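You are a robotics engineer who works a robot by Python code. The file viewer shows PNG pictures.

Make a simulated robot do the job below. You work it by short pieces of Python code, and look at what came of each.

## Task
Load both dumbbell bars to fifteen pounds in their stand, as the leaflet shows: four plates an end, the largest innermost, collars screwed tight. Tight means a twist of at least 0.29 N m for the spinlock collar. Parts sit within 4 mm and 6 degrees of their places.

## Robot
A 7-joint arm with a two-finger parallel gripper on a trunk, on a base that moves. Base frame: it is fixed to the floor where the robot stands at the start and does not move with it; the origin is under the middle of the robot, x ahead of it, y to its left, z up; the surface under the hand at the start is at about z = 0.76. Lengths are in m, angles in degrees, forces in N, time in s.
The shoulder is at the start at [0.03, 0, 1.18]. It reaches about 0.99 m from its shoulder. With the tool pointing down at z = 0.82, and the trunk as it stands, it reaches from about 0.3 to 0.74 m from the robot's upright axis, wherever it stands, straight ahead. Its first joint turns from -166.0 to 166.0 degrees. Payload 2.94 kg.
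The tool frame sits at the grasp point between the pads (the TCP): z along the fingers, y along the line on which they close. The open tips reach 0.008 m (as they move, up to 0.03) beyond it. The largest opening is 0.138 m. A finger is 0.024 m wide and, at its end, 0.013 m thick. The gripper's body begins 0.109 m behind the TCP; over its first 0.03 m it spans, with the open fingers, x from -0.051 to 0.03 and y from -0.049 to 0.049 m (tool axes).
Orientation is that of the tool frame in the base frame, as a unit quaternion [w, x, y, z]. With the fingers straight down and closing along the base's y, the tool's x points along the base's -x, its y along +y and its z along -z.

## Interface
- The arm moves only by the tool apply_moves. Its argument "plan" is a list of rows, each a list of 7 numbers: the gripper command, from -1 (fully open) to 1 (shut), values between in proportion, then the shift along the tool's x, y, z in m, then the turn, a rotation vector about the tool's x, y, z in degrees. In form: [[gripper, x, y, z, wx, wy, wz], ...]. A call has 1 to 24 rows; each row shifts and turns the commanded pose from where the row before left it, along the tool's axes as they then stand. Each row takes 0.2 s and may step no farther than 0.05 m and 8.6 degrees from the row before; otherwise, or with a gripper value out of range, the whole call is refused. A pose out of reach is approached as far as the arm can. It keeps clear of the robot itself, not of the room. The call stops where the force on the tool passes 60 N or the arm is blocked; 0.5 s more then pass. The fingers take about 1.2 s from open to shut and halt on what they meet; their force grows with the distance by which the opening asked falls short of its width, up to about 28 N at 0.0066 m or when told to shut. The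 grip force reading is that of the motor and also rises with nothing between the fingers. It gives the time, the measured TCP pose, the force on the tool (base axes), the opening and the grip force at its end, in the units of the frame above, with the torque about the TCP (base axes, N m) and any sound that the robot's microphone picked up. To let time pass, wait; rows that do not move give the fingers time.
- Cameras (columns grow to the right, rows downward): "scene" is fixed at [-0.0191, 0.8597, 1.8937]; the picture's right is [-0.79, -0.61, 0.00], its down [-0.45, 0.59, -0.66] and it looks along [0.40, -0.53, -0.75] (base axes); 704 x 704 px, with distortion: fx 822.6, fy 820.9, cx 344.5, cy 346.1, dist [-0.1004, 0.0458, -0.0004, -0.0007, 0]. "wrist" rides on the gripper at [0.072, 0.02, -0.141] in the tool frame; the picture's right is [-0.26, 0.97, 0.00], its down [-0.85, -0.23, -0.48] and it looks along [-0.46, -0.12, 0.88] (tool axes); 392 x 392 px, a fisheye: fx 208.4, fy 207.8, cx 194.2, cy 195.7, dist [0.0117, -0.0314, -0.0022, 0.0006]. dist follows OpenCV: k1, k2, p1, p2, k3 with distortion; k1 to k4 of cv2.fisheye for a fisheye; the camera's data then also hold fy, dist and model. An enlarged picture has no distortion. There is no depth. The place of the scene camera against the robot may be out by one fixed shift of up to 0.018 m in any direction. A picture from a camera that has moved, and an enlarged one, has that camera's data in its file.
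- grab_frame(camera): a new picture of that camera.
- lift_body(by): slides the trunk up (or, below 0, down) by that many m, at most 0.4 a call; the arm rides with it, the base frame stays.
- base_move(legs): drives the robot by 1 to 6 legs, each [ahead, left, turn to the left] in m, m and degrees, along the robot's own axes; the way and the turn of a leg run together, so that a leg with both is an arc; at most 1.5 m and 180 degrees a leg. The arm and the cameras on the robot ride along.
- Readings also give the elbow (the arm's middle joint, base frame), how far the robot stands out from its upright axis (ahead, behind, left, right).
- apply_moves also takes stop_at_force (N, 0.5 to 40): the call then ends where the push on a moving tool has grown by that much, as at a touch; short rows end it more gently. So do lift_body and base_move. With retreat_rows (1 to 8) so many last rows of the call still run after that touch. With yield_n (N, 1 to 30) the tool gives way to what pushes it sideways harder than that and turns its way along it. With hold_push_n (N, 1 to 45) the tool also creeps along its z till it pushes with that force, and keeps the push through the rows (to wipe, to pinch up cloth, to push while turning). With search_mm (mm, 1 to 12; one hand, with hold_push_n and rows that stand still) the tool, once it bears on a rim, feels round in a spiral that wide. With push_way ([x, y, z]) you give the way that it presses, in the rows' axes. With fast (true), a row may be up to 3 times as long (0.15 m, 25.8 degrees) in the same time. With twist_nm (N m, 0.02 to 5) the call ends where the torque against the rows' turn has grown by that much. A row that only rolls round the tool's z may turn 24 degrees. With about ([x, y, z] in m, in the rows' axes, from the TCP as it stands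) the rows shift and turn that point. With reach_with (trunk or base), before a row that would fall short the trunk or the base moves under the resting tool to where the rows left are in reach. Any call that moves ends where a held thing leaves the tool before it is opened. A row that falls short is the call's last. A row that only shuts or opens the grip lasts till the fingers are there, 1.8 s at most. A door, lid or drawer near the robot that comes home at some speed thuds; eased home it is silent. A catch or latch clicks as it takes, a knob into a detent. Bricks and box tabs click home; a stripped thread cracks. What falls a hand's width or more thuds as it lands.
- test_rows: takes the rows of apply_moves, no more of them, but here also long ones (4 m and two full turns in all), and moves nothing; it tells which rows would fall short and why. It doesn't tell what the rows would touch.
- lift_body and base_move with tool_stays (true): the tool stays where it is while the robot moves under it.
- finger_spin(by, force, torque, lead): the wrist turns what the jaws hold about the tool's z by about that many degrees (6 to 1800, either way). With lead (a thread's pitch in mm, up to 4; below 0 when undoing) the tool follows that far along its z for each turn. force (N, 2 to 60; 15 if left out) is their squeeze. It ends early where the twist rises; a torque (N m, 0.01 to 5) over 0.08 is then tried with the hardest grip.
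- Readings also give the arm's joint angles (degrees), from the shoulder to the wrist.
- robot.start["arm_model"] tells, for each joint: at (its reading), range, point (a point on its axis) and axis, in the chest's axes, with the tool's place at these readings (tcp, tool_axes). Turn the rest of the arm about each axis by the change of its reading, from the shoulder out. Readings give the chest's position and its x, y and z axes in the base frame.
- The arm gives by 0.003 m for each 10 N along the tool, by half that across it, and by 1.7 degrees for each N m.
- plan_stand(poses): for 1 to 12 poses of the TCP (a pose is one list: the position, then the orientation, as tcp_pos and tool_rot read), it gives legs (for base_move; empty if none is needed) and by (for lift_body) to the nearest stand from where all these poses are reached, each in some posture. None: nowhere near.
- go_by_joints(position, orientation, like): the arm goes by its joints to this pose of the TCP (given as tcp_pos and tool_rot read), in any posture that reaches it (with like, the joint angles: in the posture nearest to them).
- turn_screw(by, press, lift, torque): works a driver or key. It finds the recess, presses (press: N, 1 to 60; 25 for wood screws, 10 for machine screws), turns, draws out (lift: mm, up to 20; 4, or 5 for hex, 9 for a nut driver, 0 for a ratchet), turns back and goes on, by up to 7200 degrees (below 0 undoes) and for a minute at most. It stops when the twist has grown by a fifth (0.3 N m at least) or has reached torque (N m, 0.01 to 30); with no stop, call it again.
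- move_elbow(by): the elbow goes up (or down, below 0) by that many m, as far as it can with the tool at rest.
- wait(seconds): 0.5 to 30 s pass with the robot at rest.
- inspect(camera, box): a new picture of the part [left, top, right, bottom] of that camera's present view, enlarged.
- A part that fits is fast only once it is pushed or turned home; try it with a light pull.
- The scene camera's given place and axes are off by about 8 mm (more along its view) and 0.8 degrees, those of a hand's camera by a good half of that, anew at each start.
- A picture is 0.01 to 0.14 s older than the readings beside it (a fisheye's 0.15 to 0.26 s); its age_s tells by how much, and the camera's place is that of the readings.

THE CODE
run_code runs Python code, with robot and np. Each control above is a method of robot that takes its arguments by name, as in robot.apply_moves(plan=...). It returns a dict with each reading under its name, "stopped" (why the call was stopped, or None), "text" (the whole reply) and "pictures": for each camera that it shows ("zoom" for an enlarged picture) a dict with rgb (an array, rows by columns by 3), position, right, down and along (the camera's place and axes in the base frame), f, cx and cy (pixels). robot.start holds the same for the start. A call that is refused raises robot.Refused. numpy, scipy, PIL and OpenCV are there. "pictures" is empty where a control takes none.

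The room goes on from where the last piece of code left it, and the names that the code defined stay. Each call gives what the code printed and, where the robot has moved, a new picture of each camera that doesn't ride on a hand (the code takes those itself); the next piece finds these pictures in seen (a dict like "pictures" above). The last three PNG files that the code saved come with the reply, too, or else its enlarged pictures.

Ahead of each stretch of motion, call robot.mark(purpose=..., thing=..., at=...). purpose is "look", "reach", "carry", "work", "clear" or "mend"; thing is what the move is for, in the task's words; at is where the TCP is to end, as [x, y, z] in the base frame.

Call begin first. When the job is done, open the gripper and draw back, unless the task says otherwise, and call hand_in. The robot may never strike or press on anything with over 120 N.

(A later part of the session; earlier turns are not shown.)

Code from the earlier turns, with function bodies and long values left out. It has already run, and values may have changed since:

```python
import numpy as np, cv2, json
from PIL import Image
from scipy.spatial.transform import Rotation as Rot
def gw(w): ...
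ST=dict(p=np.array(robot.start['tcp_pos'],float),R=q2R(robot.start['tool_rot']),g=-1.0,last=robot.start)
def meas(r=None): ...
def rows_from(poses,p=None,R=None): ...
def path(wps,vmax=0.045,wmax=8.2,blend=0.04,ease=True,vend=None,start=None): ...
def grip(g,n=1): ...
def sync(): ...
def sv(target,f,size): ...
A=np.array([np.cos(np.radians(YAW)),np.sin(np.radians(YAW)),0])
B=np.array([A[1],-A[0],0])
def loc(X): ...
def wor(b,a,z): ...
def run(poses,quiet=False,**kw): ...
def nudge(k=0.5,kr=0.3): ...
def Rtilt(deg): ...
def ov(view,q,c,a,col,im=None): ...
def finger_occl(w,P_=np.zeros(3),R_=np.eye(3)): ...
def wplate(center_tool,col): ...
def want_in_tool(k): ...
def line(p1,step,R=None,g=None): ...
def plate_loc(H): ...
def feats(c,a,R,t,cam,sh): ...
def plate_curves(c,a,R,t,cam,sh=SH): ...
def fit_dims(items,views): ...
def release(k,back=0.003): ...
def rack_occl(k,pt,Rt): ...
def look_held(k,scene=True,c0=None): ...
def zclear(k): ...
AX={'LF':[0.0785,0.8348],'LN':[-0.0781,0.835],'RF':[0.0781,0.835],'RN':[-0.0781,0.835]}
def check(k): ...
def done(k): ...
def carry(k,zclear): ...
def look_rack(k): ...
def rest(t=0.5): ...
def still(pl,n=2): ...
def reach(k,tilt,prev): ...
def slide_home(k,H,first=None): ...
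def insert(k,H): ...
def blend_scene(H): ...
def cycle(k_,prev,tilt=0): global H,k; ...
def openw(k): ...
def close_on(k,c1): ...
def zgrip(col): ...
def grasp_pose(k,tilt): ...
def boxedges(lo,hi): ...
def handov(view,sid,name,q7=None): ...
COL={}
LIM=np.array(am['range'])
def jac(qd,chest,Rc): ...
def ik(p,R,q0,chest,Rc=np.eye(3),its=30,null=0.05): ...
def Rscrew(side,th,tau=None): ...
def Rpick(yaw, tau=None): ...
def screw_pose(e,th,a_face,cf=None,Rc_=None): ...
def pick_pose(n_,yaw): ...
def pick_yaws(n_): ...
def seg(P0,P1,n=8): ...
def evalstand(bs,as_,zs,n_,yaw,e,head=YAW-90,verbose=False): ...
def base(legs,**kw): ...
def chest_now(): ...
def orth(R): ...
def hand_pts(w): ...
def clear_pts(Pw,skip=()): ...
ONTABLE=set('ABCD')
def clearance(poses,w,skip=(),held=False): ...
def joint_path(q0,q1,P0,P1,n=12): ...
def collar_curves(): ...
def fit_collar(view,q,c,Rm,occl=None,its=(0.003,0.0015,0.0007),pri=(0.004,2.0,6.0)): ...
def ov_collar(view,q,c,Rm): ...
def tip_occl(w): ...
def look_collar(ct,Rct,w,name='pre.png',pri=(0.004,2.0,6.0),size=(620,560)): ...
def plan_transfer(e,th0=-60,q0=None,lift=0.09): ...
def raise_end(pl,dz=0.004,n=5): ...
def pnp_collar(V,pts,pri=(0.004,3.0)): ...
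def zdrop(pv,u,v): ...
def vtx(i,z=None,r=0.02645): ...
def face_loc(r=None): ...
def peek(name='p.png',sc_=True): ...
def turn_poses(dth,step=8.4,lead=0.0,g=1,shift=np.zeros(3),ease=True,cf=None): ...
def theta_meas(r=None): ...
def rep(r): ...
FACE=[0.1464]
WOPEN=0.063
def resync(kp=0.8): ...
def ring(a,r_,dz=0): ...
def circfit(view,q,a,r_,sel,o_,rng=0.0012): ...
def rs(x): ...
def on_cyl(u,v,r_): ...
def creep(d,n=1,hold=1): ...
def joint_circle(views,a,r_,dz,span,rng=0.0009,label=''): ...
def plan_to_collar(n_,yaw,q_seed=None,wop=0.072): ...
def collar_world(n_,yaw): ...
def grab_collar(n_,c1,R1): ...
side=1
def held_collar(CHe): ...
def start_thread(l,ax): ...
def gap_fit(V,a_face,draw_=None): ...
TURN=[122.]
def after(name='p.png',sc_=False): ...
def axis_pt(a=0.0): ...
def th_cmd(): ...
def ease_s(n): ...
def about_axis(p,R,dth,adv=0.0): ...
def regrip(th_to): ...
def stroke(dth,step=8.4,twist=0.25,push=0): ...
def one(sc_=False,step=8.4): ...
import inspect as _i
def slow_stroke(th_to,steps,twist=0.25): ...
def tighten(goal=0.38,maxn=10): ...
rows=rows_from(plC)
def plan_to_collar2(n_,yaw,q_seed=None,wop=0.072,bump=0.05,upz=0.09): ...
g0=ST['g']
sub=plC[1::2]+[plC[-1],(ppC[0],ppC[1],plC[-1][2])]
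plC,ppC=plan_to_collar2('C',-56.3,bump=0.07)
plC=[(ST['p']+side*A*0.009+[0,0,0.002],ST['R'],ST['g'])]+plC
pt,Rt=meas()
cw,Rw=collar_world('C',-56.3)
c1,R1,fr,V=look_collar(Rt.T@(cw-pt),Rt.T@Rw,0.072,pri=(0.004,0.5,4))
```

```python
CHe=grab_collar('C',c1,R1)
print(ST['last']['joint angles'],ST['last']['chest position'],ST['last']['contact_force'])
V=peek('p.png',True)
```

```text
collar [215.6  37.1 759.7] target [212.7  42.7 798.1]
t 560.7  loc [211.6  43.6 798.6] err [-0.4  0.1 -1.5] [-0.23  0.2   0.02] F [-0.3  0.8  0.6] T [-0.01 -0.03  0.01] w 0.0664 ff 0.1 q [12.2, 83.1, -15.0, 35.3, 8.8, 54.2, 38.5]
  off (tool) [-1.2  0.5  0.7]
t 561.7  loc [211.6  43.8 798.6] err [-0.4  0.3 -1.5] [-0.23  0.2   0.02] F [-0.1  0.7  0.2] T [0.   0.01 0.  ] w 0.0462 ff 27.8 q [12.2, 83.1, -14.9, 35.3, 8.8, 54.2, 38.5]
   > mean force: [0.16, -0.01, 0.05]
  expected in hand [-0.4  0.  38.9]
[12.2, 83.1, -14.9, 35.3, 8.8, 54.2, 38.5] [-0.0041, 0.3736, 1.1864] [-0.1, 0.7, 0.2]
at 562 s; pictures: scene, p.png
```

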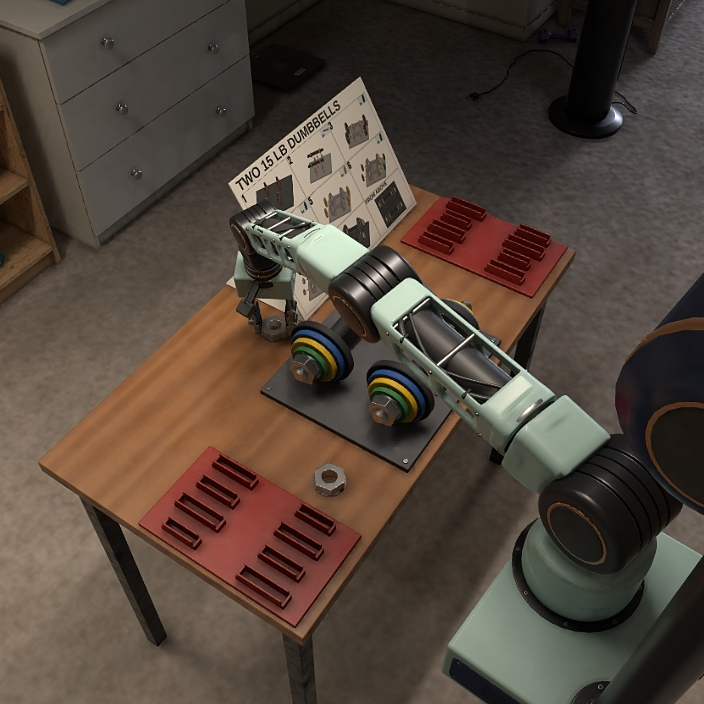

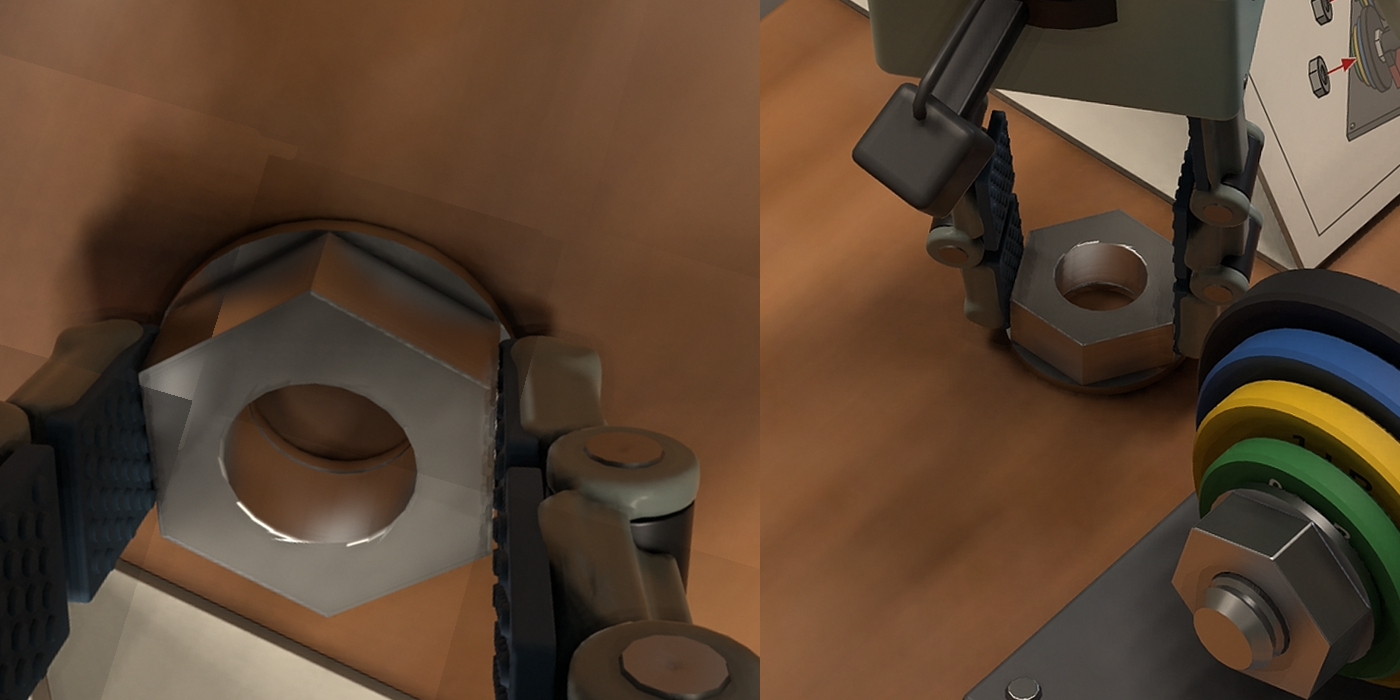

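```python
print(LIM)
chR=np.array([0.0436,-0.292,1.19]);RcR=Rot.from_euler('z',-0.3,degrees=True).as_matrix()
for e_ in('RF','RN'):
    q=[50,86,23,105,62,57,-62]
    for th in(-60,-30,0,30,62):
        for af in(0.148,0.121):
            P=screw_pose(e_,th,af);q,er=ik(*P,q,chR,RcR,its=40,null=0.0)
            print(e_,th,af,np.round(q),round(er,4),clearance([P],0.063))
for yaw in(13.9-120,13.9-60,13.9,13.9+60,13.9+120):
    P=pick_pose('B',yaw);q,er=ik(*P,[50,75,0,45,0,55,40],chR,RcR,its=60,null=0.0)
    print('B',yaw,np.round(q),round(er,4),clearance([P],0.072,skip=('B',)))
```

```text
[[-164.  164.]
 [ -84.  118.]
 [-147.  147.]
 [   2.  147.]
 [-164.  164.]
 [-115.  115.]
 [-172.  172.]]
RF -60 0.148 [ 30.  90.  27.  78.  56.  66. -36.] 0.0001 {'table': (0.024, 0), 'stand': (0.02, 0), 'rack': (0.008, 0), 'bells': (0.022, 0)}
RF -60 0.121 [ 28.  90.  29.  80.  58.  64. -37.] 0.0 {'table': (0.024, 0), 'stand': (0.014, 0), 'rack': (0.011, 0), 'bells': (0.006, 0)}
RF -30 0.148 [24. 86. 21. 76. 58. 69. -4.] 0.0 {'table': (0.042, 0), 'stand': (0.032, 0), 'rack': (0.024, 0), 'bells': (0.022, 0)}
RF -30 0.121 [23. 86. 23. 78. 60. 67. -5.] 0.0 {'table': (0.042, 0), 'stand': (0.032, 0), 'rack': (0.029, 0), 'bells': (0.006, 0)}
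RF 0 0.148 [19. 86. 16. 70. 58. 76. 30.] 0.0 {'table': (0.054, 0), 'stand': (0.052, 0), 'rack': (0.029, 0), 'bells': (0.022, 0)}
RF 0 0.121 [17. 85. 17. 71. 59. 74. 29.] 0.0 {'table': (0.054, 0), 'stand': (0.052, 0), 'rack': (0.035, 0), 'bells': (0.006, 0)}
RF 30 0.148 [14. 89. 12. 60. 58. 85. 63.] 0.0 {'table': (0.042, 0), 'stand': (0.032, 0), 'rack': (0.024, 0), 'bells': (0.022, 0)}
RF 30 0.121 [13. 89. 13. 61. 60. 83. 63.] 0.0 {'table': (0.042, 0), 'stand': (0.032, 0), 'rack': (0.029, 0), 'bells': (0.006, 0)}
RF 62 0.148 [12. 96.  9. 46. 60. 95. 99.] 0.0001 {'table': (0.023, 0), 'stand': (0.02, 0), 'rack': (0.007, 0), 'bells': (0.022, 0), 'leaf': (0.027, 0)}
RF 62 0.121 [10. 96. 10. 48. 61. 93. 99.] 0.0 {'table': (0.023, 0), 'stand': (0.013, 0), 'rack': (0.01, 0), 'bells': (0.006, 0), 'leaf': (0.027, 0)}
RN -60 0.148 [ 42.  86.  23. 107.  57.  58. -58.] 0.0 {'table': (0.024, 0), 'stand': (0.02, 0), 'rack': (0.008, 0), 'bells': (0.022, 0)}
RN -60 0.121 [ 41.  87.  26. 109.  59.  55. -60.] 0.0 {'table': (0.024, 0), 'stand': (0.014, 0), 'rack': (0.011, 0), 'bells': (0.006, 0)}
RN -30 0.148 [ 35.  80.  19. 107.  60.  61. -27.] 0.0 {'table': (0.042, 0), 'stand': (0.032, 0), 'rack': (0.024, 0), 'bells': (0.022, 0)}
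RN -30 0.121 [ 33.  81.  21. 108.  62.  58. -28.] 0.0 {'table': (0.042, 0), 'stand': (0.032, 0), 'rack': (0.029, 0), 'bells': (0.006, 0)}
RN 0 0.148 [ 27.  78.  14. 103.  60.  67.   6.] 0.0 {'table': (0.054, 0), 'stand': (0.052, 0), 'rack': (0.029, 0), 'bells': (0.022, 0)}
RN 0 0.121 [ 25.  78.  16. 105.  62.  64.   5.] 0.0 {'table': (0.054, 0), 'stand': (0.052, 0), 'rack': (0.035, 0), 'bells': (0.006, 0)}
RN 30 0.148 [21. 79.  9. 97. 59. 75. 39.] 0.0 {'table': (0.042, 0), 'stand': (0.032, 0), 'rack': (0.024, 0), 'bells': (0.022, 0)}
RN 30 0.121 [19. 79. 11. 98. 61. 72. 38.] 0.0 {'table': (0.042, 0), 'stand': (0.032, 0), 'rack': (0.029, 0), 'bells': (0.006, 0)}
RN 62 0.148 [16. 83.  5. 90. 59. 85. 72.] 0.0 {'table': (0.023, 0), 'stand': (0.02, 0), 'rack': (0.007, 0), 'bells': (0.022, 0)}
RN 62 0.121 [14. 82.  7. 91. 61. 82. 71.] 0.0 {'table': (0.023, 0), 'stand': (0.013, 0), 'rack': (0.01, 0), 'bells': (0.006, 0)}
B -106.1 [-62.  99. -28.   2.  26.  89. 167.] 0.0571 {'table': (0.008, 0), 'stand': (0.057, 0), 'rack': (0.024, 0)}
B -46.1 [-66.  97. -27.   6.  17.  81. 111.] 0.0246 {'table': (0.008, 0), 'stand': (0.044, 0), 'rack': (0.012, 0)}
B 13.9 [-69.  79. -14.  46.   7.  49.  49.] 0.0 {'table': (0.008, 0), 'stand': (0.034, 0), 'rack': (0.008, 0), 'bells': (0.039, 0)}
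B 73.9 [-51.  75.  16.  54. -18.  42.  -8.] 0.0 {'table': (0.008, 0), 'stand': (0.055, 0), 'rack': (0.026, 0)}
B 133.9 [-69.  95. -69.  30.  85.  76. 172.] 0.48 {'table': (0.008, 0), 'stand': (0.043, 0), 'rack': (0.015, 0), 'bells': (0.042, 0)}
at 562 s; pictures: none, as the robot has not moved
```

```python
nudge(0.4,0.2)
p0,R0=ST['p'].copy(),ST['R'].copy()
Rm=Rot.from_rotvec(B*np.radians(8)).as_matrix()@Rpick(-35)
print(np.round(Rm[:,2],2),np.round(R0[:,2],2))
wps=[(p0+[0,0,0.05],R0,1),(p0+[0,0,0.12]-B*0.012,R0,1),(wor(0.155,0.015,0.975),slerp(R0,Rm,0.5) if 'slerp' in globals() else Rot.from_rotvec(0.5*Rot.from_matrix(Rm@R0.T).as_rotvec()).as_matrix()@R0,1),(wor(0.08,-0.04,0.985),Rm,1)]
plL=path(wps,vmax=0.04,blend=0.03)
for i,(p,R,g) in enumerate(plL): print(i,np.round(loc(p)*1000),clearance([(p,R)],0.046,held=True))
print(robot.test_rows(plan=rows_from(plL))['text'])
ch,Rc=chest_now();q,er=ik(plL[-1][0],plL[-1][1],ST['last']['joint angles'],ch,Rc,null=0.0);print(np.round(q),er)
for y in np.linspace(0.3736,-0.292,8):
    q,er=ik(plL[-1][0],plL[-1][1],q,np.array([0.02,y,1.186]),Rc,null=0.0);print(round(y,2),np.round(q),round(er,4))
```

```text
[ 0.15  0.03 -0.99] [ 0.1  -0.16 -0.98]
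0 [212.  44. 820.] {'table': (0.004, 0), 'stand': (0.032, 0), 'bells': (0.044, 0), 'leaf': (0.021, 0)}
1 [210.  44. 858.] {'table': (0.041, 0), 'stand': (0.058, 0), 'bells': (0.051, 0), 'leaf': (0.022, 0)}
2 [204.  44. 895.] {'bells': (0.052, 0), 'leaf': (0.031, 0)}
3 [192.  38. 929.] {'bells': (0.056, 0), 'leaf': (0.046, 0)}
4 [170.  25. 956.] {}
5 [145.   8. 975.] {}
6 [115. -14. 980.] {'bells': (0.058, 0)}
7 [ 91. -32. 984.] {'bells': (0.045, 0)}
8 [ 80. -40. 985.] {'bells': (0.042, 0)}
every row is in reach
[32. 50. -2. 68.  9. 56. -3.] 6.026228187099559e-06
0.37 [33. 47. -2. 74. 10. 53. -5.] 0.0
0.28 [25. 40. -2. 88.  9. 46.  3.] 0.0
0.18 [15. 35. -3. 97.  8. 41. 12.] 0.0
0.09 [  4.  33.  -3. 101.   7.  38.  23.] 0.0
-0.01 [ -8.  32.  -4. 102.   5.  38.  36.] 0.0
-0.1 [-19.  34.  -5.  98.   4.  39.  48.] 0.0
-0.2 [-29.  38.  -6.  91.   2.  43.  58.] 0.0
-0.29 [-37.  45.  -6.  78.   2.  49.  67.] 0.0
at 562 s; pictures: scene
```

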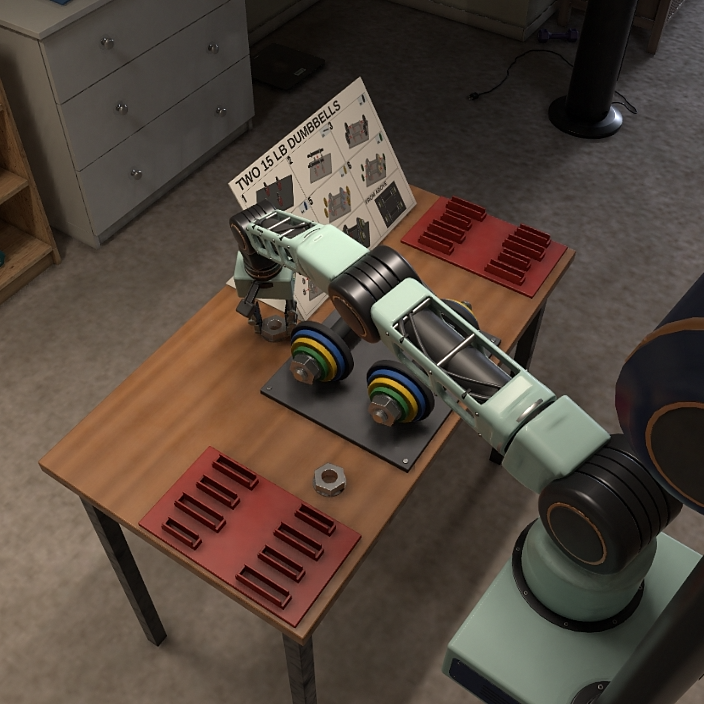

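```python
wps[-1]=(wor(0.08,-0.04,1.0),Rm,1);wps[-2]=(wor(0.155,0.015,0.98),wps[-2][1],1)
plL=path(wps,vmax=0.04,blend=0.03)
e='RF';side=-1
robot.mark(purpose='carry',thing='spinlock collar',at=screw_pose(e,-60,0.148)[0].tolist())
r=run(plL)
assert not r['stopped'] and r['grip_width']>0.044
r=robot.base_move(legs=[[0.047,-0.665,0]],tool_stays=True);ST['last']=r
print(r['text']);ST['p'],ST['R']=meas(r)
```

```text
t 564.0  loc [  80.9  -42.4 1000. ] err [ 0.9 -2.4  0. ] [0.02 0.32 0.11] F [-0.3 -1.  -2.1] T [-0.01  0.02  0.03] w 0.0462 ff 27.4 q [31.1, 49.9, -4.2, 66.1, 10.7, 58.8, -3.7]
clock: 577.8
tcp_pos: [0.5857, 0.028, 1.0008]
tool_rot: [0.064, 0.303, 0.95, 0.035]
contact_force: [0.4, 0.0, -1.6]
ft_torque: [0.04, 0.02, 0.0]
grip_width: 0.0462
finger_force: 28.0
joint angles: [-38.4, 41.3, -6.8, 82.2, 1.9, 49.0, 67.6]
elbow: [0.2813, -0.1397, 1.4335]
trunk travel left (down, up): [-0.406, 0.048]
robot x, y, heading: [0.0405, -0.2986, -0.2]
stands out: [0.58, 0.283, 0.404, 0.283]
chest position: [0.0402, -0.2981, 1.186]
chest axes: [[1.0, -0.004, -0.0002], [0.004, 1.0, 0.0001], [0.0002, -0.0001, 1.0]]
at 578 s; pictures: scene
```

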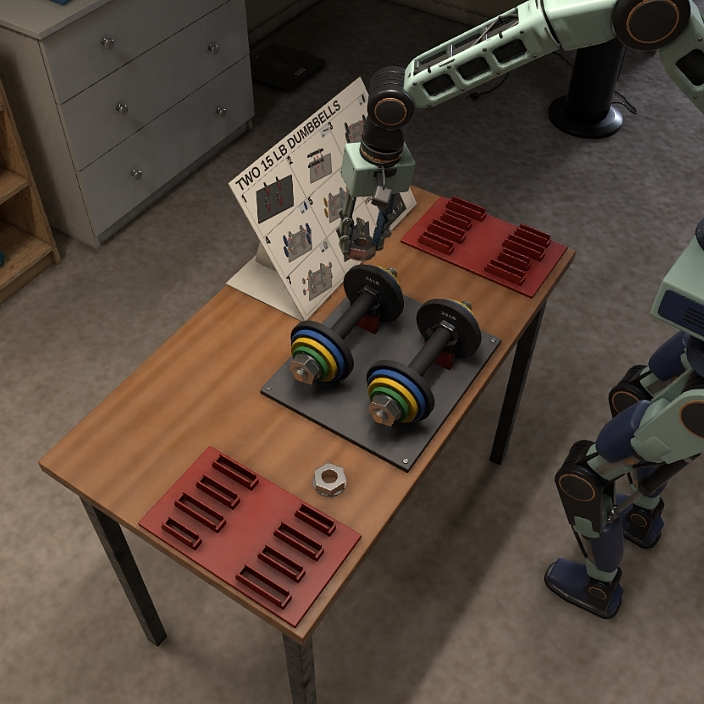

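```python
def plan_transfer2(e,q0,th0=-60,up=None,bump=0.04,pw=1.0,n=10):
    side=1 if e[0]=='L' else -1;ch,Rc=chest_now();qn=ST['last']['joint angles']
    st=(ST['p'],ST['R']) if up is None else (ST['p']+up,ST['R'])
    qa,er=ik(*st,qn,ch,Rc,its=20,null=0.0)
    s0=screw_pose(e,th0,0.164);hi=(s0[0]+[0,0,0.025]+side*A*0.025,s0[1])
    qb,er2=ik(*hi,q0,ch,Rc,its=30,null=0.0);print(np.round(qa),np.round(qb),er,er2)
    jp=joint_path(qa,qb,st,hi,n=n);wps=[] if up is None else [(st[0],st[1],1)]
    for i,(p,R) in enumerate(jp):
        s=(i+1)/n;pl_=st[0]*(1-s)+hi[0]*s;p=0.25*p+0.75*pl_
        p[2]=pl_[2]+bump*np.sin(np.pi*s**pw)
        wps.append((p,R,1))
    wps.append((s0[0],s0[1],1))
    return path(wps,vmax=0.04,blend=0.02),s0
plT,s0=plan_transfer2('RF',[30,90,27,78,56,66,-36],bump=0.035)
ch,Rc=chest_now();q=ST['last']['joint angles']
for i,(p,R,g) in enumerate(plT):
    q,er=ik(p,R,q,ch,Rc,null=0.0);print(i,np.round(loc(p)*1000),np.round(R[:,2],2),np.round(q),clearance([(p,R)],0.046,held=True))
print(robot.test_rows(plan=rows_from(plT)[:24])['text'])
```

```text
[-39.  41.  -7.  82.   2.  49.  68.] [ 33.  86.  26.  79.  55.  69. -33.] 2.1451130606824835e-10 1.3439484342368635e-07
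0 [ 78. -58. 999.] [ 0.07  0.04 -1.  ] [-35.  42.  -5.  80.   4.  53.  63.] {'bells': (0.048, 0)}
1 [ 75. -77. 996.] [-0.06  0.09 -0.99] [-28.  45.  -1.  77.   8.  60.  56.] {'bells': (0.042, 0)}
2 [ 72. -94. 992.] [-0.17  0.16 -0.97] [-22.  47.   2.  74.  12.  65.  49.] {'bells': (0.039, 0)}
3 [  68. -109.  986.] [-0.26  0.25 -0.93] [-16.  49.   5.  72.  16.  69.  42.] {'bells': (0.036, 0)}
4 [  65. -123.  979.] [-0.33  0.35 -0.88] [-10.  52.   8.  72.  20.  72.  36.] {'bells': (0.034, 0)}
5 [  63. -136.  970.] [-0.36  0.46 -0.81] [-4. 55. 11. 72. 24. 72. 29.] {'bells': (0.033, 0)}
6 [  61. -148.  959.] [-0.37  0.57 -0.73] [ 1. 57. 14. 74. 28. 72. 22.] {'bells': (0.031, 0)}
7 [  61. -159.  947.] [-0.36  0.67 -0.65] [ 7. 60. 17. 75. 32. 72. 15.] {'bells': (0.029, 0)}
8 [  61. -170.  934.] [-0.32  0.76 -0.56] [12. 64. 19. 76. 35. 71.  8.] {'bells': (0.026, 0)}
9 [  63. -180.  921.] [-0.26  0.84 -0.47] [17. 67. 22. 78. 38. 69.  1.] {'bells': (0.024, 0)}
10 [  64. -191.  907.] [-0.19  0.9  -0.38] [22. 72. 24. 79. 41. 68. -7.] {'bells': (0.023, 0)}
11 [  67. -202.  893.] [-0.11  0.95 -0.29] [ 27.  76.  27.  80.  44.  67. -14.] {'bells': (0.016, 0)}
12 [  69. -213.  880.] [-0.02  0.98 -0.2 ] [ 31.  81.  29.  80.  47.  66. -22.] {'bells': (0.014, 0)}
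13 [  72. -224.  866.] [ 0.07  0.99 -0.12] [ 35.  86.  31.  80.  49.  66. -29.] {'rack': (0.036, 0), 'bells': (0.018, 0)}
14 [  73. -212.  848.] [ 0.1   0.99 -0.1 ] [ 35.  90.  31.  78.  50.  65. -32.] {'table': (0.041, 0), 'stand': (0.039, 0), 'rack': (0.015, 0), 'bells': (0.003, 0)}
15 [  73. -202.  838.] [ 0.1   0.99 -0.1 ] [ 34.  91.  32.  77.  50.  64. -32.] {'table': (0.031, 0), 'stand': (0.028, 0), 'rack': (0.006, 0), 'bells': (-0.006, 0)}
every row is in reach
at 578 s; pictures: scene
```

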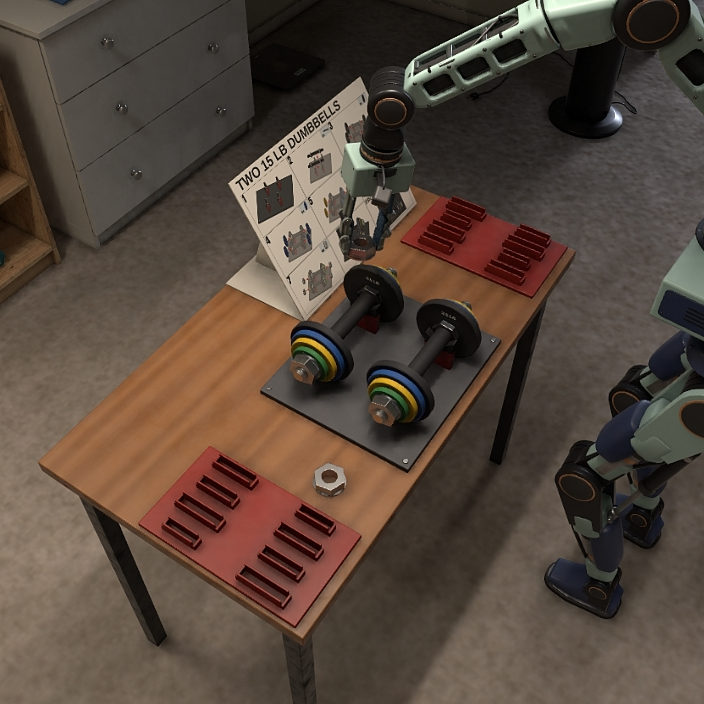

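```python
def plan_transfer2(e,q0,th0=-60,up=None,bump=0.04,obump=0.02,pw=1.0,n=10):
    side=1 if e[0]=='L' else -1;ch,Rc=chest_now();qn=ST['last']['joint angles']
    st=(ST['p'],ST['R']) if up is None else (ST['p']+up,ST['R'])
    qa,er=ik(*st,qn,ch,Rc,its=20,null=0.0)
    s0=screw_pose(e,th0,0.164);hi=(s0[0]+[0,0,0.03]+side*A*0.028,s0[1])
    qb,er2=ik(*hi,q0,ch,Rc,its=30,null=0.0);print(np.round(qa),np.round(qb),er,er2)
    jp=joint_path(qa,qb,st,hi,n=n);wps=[] if up is None else [(st[0],st[1],1)]
    for i,(p,R) in enumerate(jp):
        s=(i+1)/n;pl_=st[0]*(1-s)+hi[0]*s;p=0.25*p+0.75*pl_
        p[2]=pl_[2]+bump*np.sin(np.pi*s**pw);p=p+side*A*obump*np.sin(np.pi*s**1.5)
        wps.append((p,R,1))
    pl=path(wps,vmax=0.04,blend=0.02,ease=False)
    pl+=[(s0[0]+[0,0,dz]+side*A*da,s0[1],1) for dz,da in((0.018,0.021),(0.010,0.012),(0.005,0.004),(0.003,0))]
    return pl,s0
plT,s0=plan_transfer2('RF',[30,90,27,78,56,66,-36],bump=0.04)
print([clearance([(p,R)],0.046,held=True).get('bells',(9,))[0] for p,R,g in plT],clearance(plT,0.046))
print(robot.test_rows(plan=rows_from(plT)[:24])['text'])
r=run(still(plT,2))
CH,l,ax=held_collar(CHe)
```

```text
[-39.  41.  -7.  82.   2.  49.  68.] [ 33.  85.  26.  80.  55.  70. -33.] 2.1451130606824835e-10 1.7869160905395934e-07
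[0.046, 0.044, 0.044, 0.045, 0.048, 0.05, 0.05, 0.047, 0.045, 0.042, 0.034, 0.027, 0.024, 0.025, 0.015, 0.006, -0.002, -0.006] {'table': (0.034, 17), 'stand': (0.031, 17), 'rack': (0.009, 17), 'bells': (0.022, 17)}
every row is in reach
t 581.9  loc [  73.5 -203.1  841.2] err [ 0.8 -0.6  0.1] [ 0.03  0.01 -0.19] F [ 0.6  0.9 -2. ] T [-0.09  0.04  0.01] w 0.0462 ff 27.9 q [33.3, 90.3, 31.1, 77.8, 51.0, 64.7, -32.8]
   > mean force: [0.18, 0.36, -2.21]
  g [  77.5 -116.8  835. ] 0.91 109
  y [  77.4 -106.6  835.1] 0.97 72
in hand [-0.4  0.  39.8] 88 face [  80.5 -164.1  837. ] axis seen [ 77.4 835.7] lean [ 0.19 -0.02]
at 582 s; pictures: scene, held.png
```

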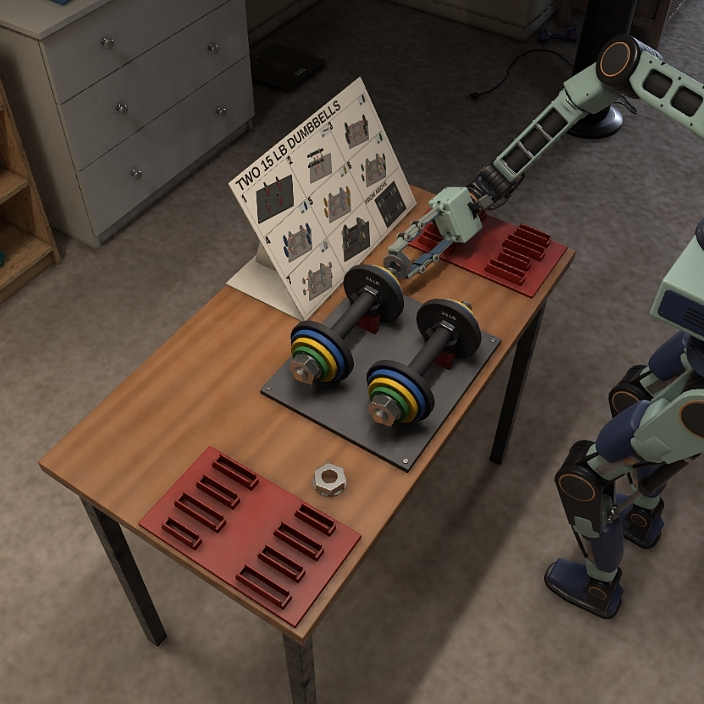

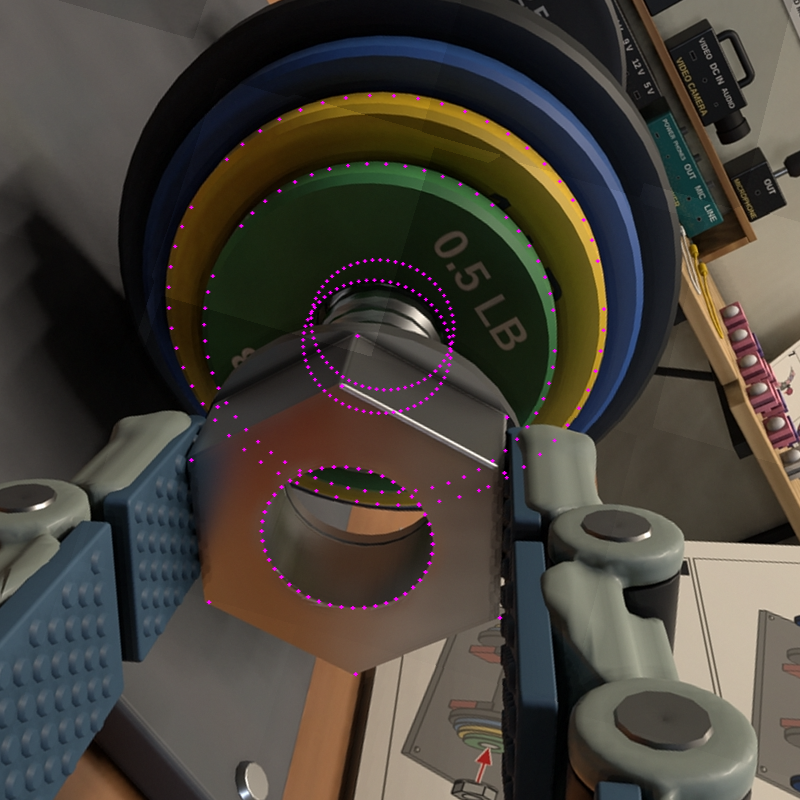

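```python
def touch_thread(l,ax):
    tb=0.5*(ax[0]+AX[e][0]);tz=0.5*(ax[2]+AX[e][1])
    d=(tb-l[0])*B+np.array([0,0,tz-l[2]]);err=meas()[0]-ST['p'];d=d+0.3*(err-A*(err@A))
    p1=ST['p']+d-side*A*0.003;rem=side*l[1]-0.003-0.148
    s=[0,0.004]+list(np.arange(0.007,rem+0.008,0.002))
    r=run([(p1-side*A*x,ST['R'],1) for x in s],stop_at_force=6);fl=face_loc();print('touch',np.round(fl*1000,1))
    assert r['stopped'] and 0.1435<side*fl[1]<0.1505,'not on the chamfer'
    return fl
def catch_thread(fl):
    robot.mark(purpose='work',thing='spinlock collar',at=screw_pose(e,0,0.122)[0].tolist())
    FACE[0]=side*fl[1];TURN[0]=0
    r=stroke(61.5-theta_meas(),push=6);assert not r['stopped']
    f2=face_loc();print('advance',(fl[1]-f2[1])*side*1000)
    F=np.array(r['contact_force'])+[0,0,2.1];Fl=F-A*(F@A);pb=ST['p'].copy();d=np.clip(Fl*0.00012,-.001,.001)
    r=run([(pb+d+side*A*x,ST['R'],1) for x in(0.003,0.0055,0.0065,0.0065,0.0065)]);rep(r)
    Fa=np.array(r['mean force'])@(side*A);moved=side*(face_loc()[1]-f2[1])
    print('pull',Fa,'moved',moved*1000)
    assert Fa<-4 and moved<0.0015,'thread not caught'
    FACE[0]=side*f2[1]
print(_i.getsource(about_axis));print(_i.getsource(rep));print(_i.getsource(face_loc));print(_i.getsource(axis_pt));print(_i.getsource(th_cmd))
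fl=touch_thread(l,ax)
rep(ST['last'])
V=peek('p.png',True)
```

```text
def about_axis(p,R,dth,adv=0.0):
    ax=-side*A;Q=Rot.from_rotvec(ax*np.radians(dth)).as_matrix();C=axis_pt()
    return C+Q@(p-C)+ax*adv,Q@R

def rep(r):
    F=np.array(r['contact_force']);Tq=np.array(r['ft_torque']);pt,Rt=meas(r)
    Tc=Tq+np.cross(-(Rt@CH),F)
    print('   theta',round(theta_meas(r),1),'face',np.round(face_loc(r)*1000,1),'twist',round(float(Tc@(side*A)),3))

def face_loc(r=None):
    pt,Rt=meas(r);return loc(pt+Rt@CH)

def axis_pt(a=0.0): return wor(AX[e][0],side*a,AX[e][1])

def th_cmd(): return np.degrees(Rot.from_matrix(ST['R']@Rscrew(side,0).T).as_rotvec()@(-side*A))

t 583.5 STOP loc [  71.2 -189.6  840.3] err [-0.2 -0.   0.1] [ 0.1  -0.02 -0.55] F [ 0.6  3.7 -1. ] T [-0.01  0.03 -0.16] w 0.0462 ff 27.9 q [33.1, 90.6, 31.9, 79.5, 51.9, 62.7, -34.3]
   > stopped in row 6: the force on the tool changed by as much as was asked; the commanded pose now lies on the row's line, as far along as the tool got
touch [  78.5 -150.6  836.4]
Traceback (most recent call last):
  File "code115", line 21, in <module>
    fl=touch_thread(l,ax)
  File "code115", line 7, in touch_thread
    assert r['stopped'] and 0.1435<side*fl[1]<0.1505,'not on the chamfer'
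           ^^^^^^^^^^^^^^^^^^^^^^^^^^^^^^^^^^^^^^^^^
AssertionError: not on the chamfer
at 584 s; pictures: scene
```

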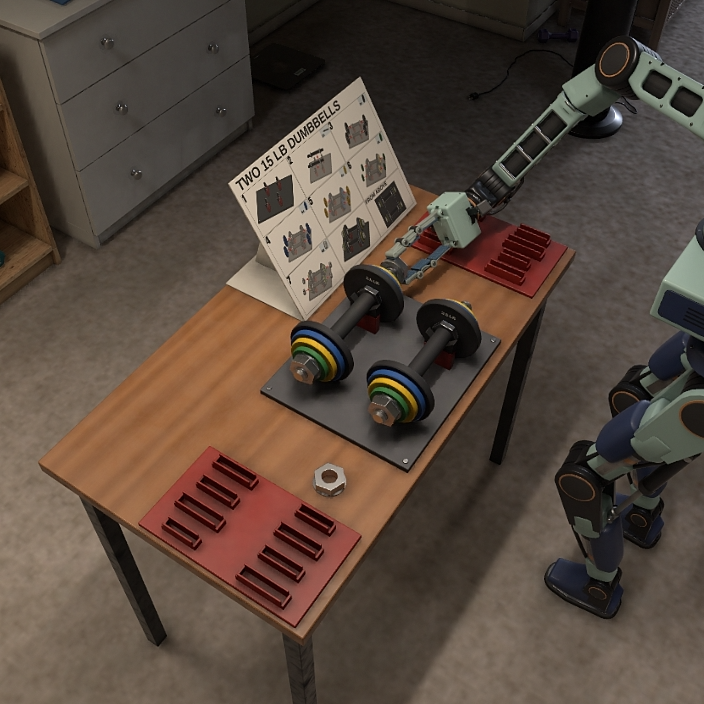

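```python
print(ST['last']['text'])
V=peek('p.png',True);gap_fit(V,0.149)
CH2,l2,ax2=held_collar(CH)
```

```text
clock: 583.5
tcp_pos: [0.587, -0.1144, 0.8403]
tool_rot: [-0.137, 0.226, 0.704, 0.659]
contact_force: [0.3, 3.7, -1.0]
ft_torque: [-0.01, 0.03, -0.16]
grip_width: 0.0462
finger_force: 27.9
joint angles: [33.1, 90.6, 31.9, 79.5, 51.9, 62.7, -34.3]
elbow: [0.3808, -0.4849, 1.154]
joints allow a turn about the tool's z of: [210.0, -180.0]
trunk travel left (down, up): [-0.406, 0.048]
robot x, y, heading: [0.0405, -0.2985, -0.2]
stands out: [0.585, 0.283, 0.283, 0.283]
chest position: [0.0402, -0.2978, 1.186]
chest axes: [[1.0, -0.0039, -0.0001], [0.0039, 1.0, -0.0002], [0.0001, 0.0002, 1.0]]
stopped in row 6: the force on the tool changed by as much as was asked; the commanded pose now lies on the row's line, as far along as the tool got
   gap 27.8 tracked 27.4 axis [ 77.6 836.5] green face 124.9 in tool [-0.  -0.3 37.4] inl 0.77
  g [  78.7 -116.8  834.6] 0.98 58
  y [  78.5 -106.6  834.7] 0.98 63
in hand [-1.5  0.  40. ] 93 face [  79.4 -150.4  835.8] axis seen [ 78.6 835.3] lean [0.55 0.05]
at 584 s; pictures: p.png, held.png
```

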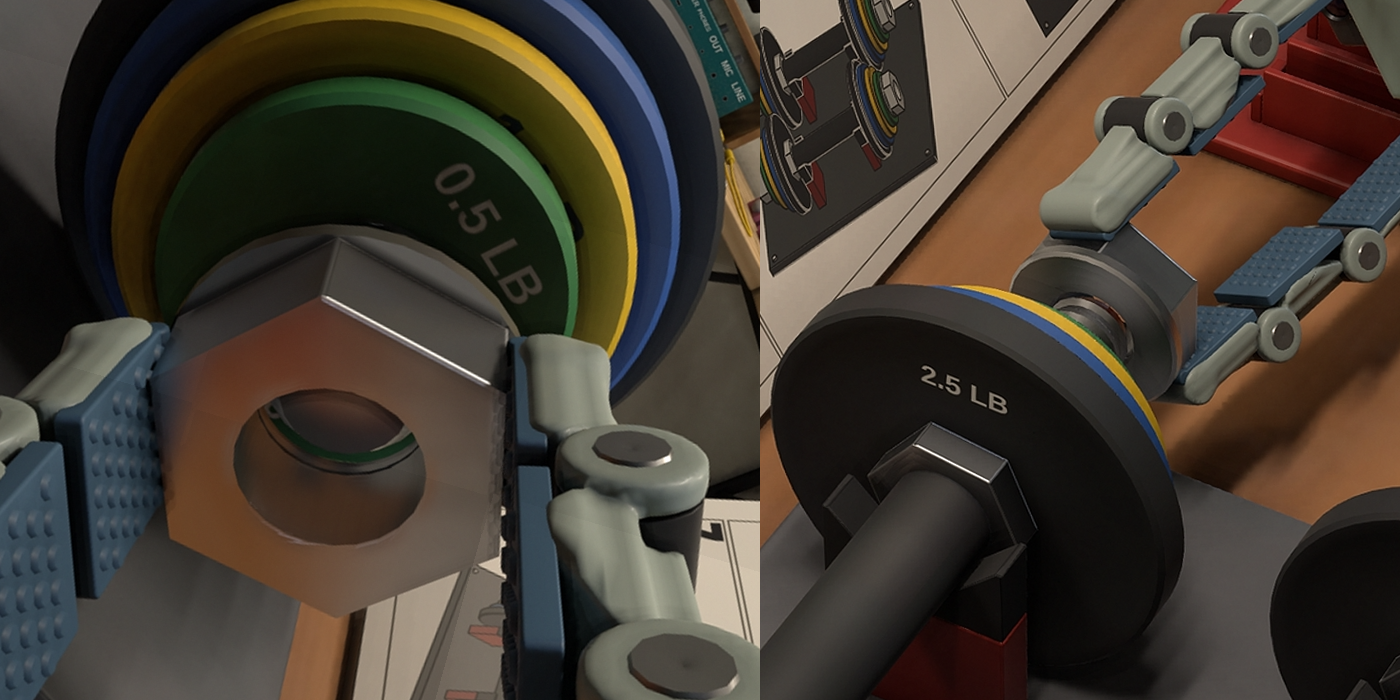

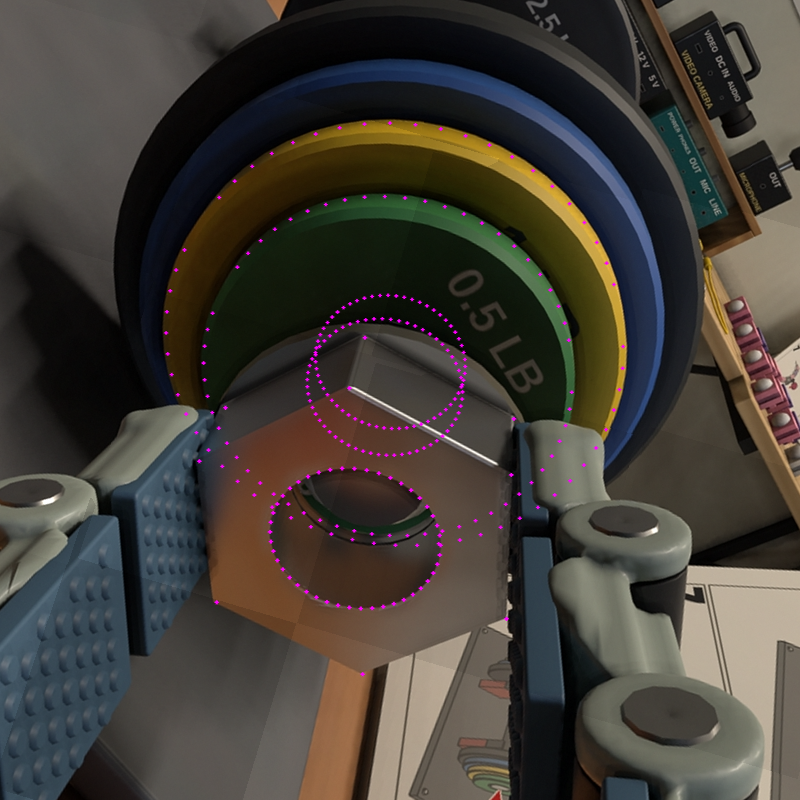

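```python
AX['RF']=[0.0784,0.8356]
fl=face_loc()
catch_thread(fl)
V=peek('p.png',True);gap_fit(V,FACE[0]);print(FACE,TURN)
```

```text
t 587.1  loc [  85.2 -185.6  840. ] err [-0.9 -2.5  0.8] [ 0.12 -0.46 -0.34] F [ 1.5 -6.3  3.5] T [-0.08 -0.03 -0.18] w 0.0462 ff 27.2 q [12.7, 96.0, 13.1, 46.4, 57.1, 93.1, 100.0]
   theta 61.1 face [  78.4 -146.6  836.2] twist 0.052
advance 4.031212391841982
t 588.1  loc [  85.2 -185.6  839.9] err [-1.1  4.   0. ] [ 0.17  0.19 -0.34] F [4.5 5.2 1.4] T [-0.12 -0.06 -0.24] w 0.0462 ff 28.0 q [12.8, 96.1, 13.1, 46.2, 57.1, 93.4, 100.6]
   > mean force: [3.58, 5.79, 2.16]
   theta 61.7 face [  78.3 -146.6  836.2] twist 0.054
pull -5.522696581616627 moved -0.0028688580863134305
   gap 26.2 tracked 25.0 axis [ 78.6 836.4] green face 122.6 in tool [-0.5  0.  37.5] inl 0.86
[np.float64(0.14661161218646113)] [np.float64(121.07447984840239)]
at 588 s; pictures: scene, p.png
```

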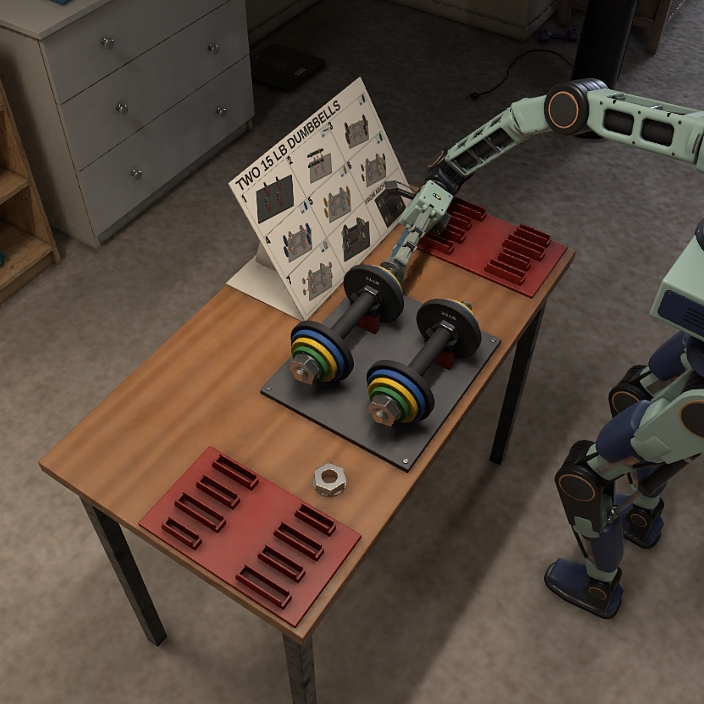

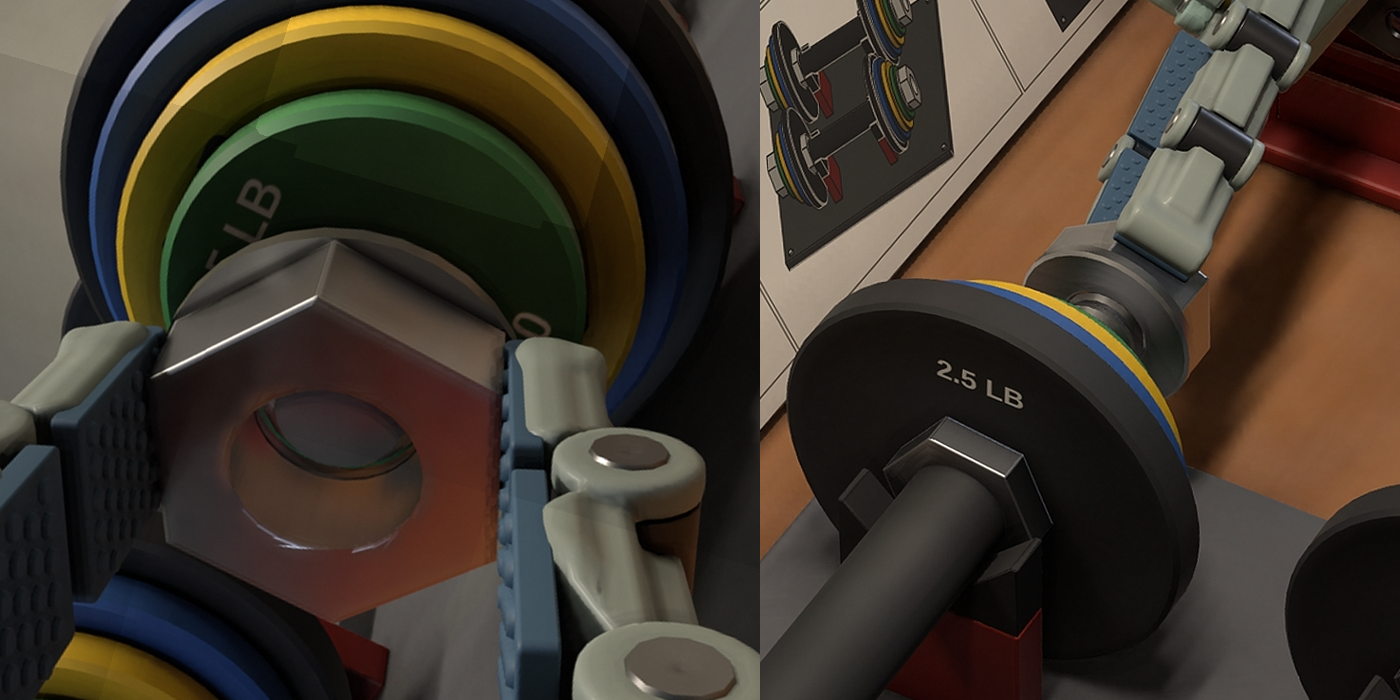

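```python
CH=np.array([0.0003,0,0.0386]);FACE[0]=0.1474;AX['RF']=[0.0783,0.8356]
one();one()
print(FACE,TURN)
```

```text
t 594.0  loc [  69.8 -185.   840.3] err [-2.5  0.3  1. ] [ 0.16 -0.1  -0.17] F [ 2.1 -0.3  3. ] T [ 0.18 -0.04  0.02] w 0.0462 ff 27.8 q [33.2, 90.9, 33.1, 79.2, 50.3, 61.8, -31.4]
   theta -58.4 face [  75.9 -147.1  836.7] twist 0.017
t 597.5  loc [  85.  -182.9  839.7] err [-0.9  0.2 -0.8] [ 0.08 -0.03 -0.02] F [1.3 4.1 1.1] T [ 0.04 -0.05 -0.01] w 0.0462 ff 27.4 q [12.8, 96.2, 14.1, 46.1, 56.2, 92.8, 100.8]
   theta 61.5 face [  78.8 -145.   836.3] twist 0.055
   gap 24.2 tracked 23.8 axis [ 78.6 836.2] green face 124.1 in tool [-0.9  0.1 35.2] inl 0.87
t 603.2  loc [  72.2 -185.1  839. ] err [-0.1 -1.7 -0.3] [ 0.2   0.1  -0.02] F [1.8 0.7 5. ] T [-0.1   0.04  0.01] w 0.0462 ff 27.5 q [33.6, 91.7, 34.2, 78.4, 48.7, 61.5, -30.6]
   theta -58.4 face [  78.2 -147.2  835.4] twist -0.073
t 606.9  loc [  84.8 -182.6  839. ] err [ 0.8  0.1 -0.6] [-0.07  0.29  0.13] F [-3.5 -0.5 -1.5] T [-0.01 -0.05 -0.04] w 0.0462 ff 27.2 q [13.0, 96.1, 14.6, 46.6, 55.4, 92.4, 100.8]
   theta 61.7 face [  78.5 -144.7  835.6] twist 0.052
   gap 22.0 tracked 21.9 axis [ 79.7 836.4] green face 124.1 in tool [ 1.8  0.1 36.8] inl 0.84
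[np.float64(0.1434864555217501)] [np.float64(361.12729520900047)]
at 607 s; pictures: scene, p.png
```

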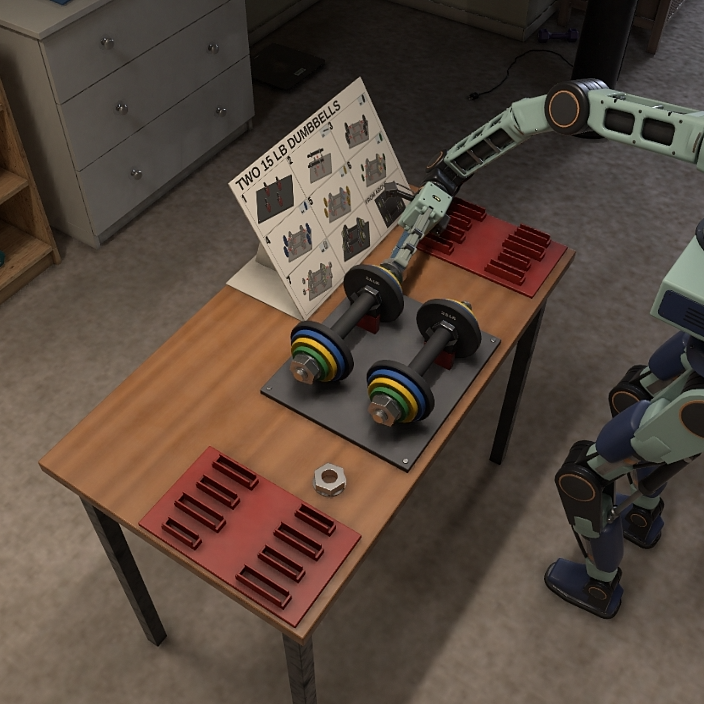

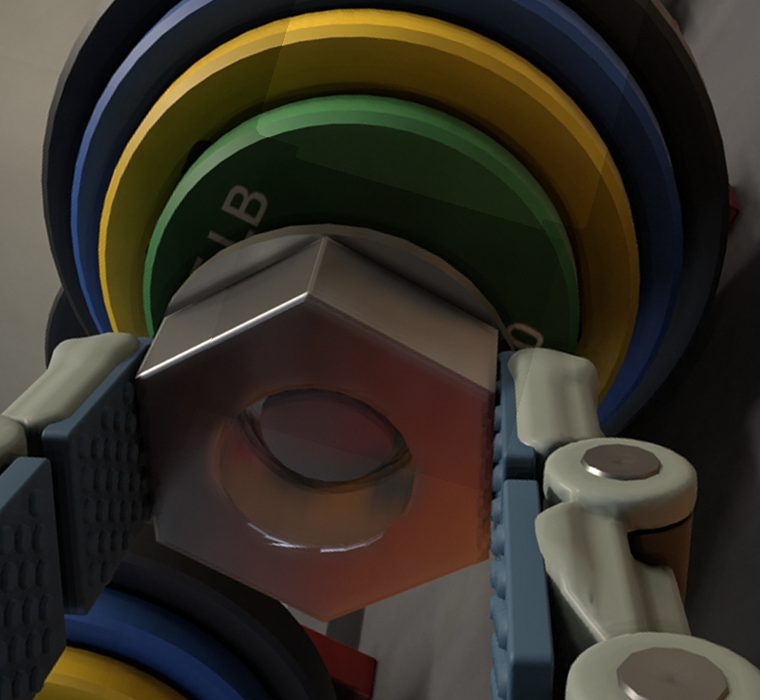

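```python
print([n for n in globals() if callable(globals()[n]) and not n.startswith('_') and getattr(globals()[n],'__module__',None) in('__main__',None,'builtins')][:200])
S1=sv(wor(0.078,0,0.82),4500,(900,700));S2=sv(wor(-0.078,0,0.82),4500,(900,700))
Image.fromarray(np.vstack([S1['rgb'],S2['rgb']])).save('bars.png')
```

```text
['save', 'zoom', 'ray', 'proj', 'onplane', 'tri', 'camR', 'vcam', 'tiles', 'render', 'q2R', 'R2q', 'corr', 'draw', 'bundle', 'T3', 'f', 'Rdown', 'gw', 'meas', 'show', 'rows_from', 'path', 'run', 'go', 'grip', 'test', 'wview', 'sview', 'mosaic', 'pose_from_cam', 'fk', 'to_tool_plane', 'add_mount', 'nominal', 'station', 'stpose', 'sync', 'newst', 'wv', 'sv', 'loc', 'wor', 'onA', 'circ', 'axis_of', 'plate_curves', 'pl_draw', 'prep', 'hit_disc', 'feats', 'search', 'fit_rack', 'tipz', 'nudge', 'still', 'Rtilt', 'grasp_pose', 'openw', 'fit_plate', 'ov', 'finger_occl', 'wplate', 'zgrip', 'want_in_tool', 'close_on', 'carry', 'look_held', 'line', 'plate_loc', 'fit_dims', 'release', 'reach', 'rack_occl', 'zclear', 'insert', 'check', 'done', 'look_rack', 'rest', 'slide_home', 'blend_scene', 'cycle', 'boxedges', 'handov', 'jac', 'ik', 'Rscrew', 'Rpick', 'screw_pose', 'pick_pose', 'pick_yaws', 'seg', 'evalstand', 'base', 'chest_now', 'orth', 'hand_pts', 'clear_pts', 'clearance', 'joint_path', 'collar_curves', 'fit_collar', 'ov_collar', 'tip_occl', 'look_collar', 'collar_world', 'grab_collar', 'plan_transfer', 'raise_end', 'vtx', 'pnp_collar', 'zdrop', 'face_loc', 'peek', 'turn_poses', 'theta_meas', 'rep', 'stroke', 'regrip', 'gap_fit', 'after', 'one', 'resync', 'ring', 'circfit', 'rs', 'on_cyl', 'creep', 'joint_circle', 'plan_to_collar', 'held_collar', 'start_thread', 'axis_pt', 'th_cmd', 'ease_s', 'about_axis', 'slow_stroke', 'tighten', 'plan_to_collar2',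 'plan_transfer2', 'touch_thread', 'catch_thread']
at 607 s; pictures: bars.png
```

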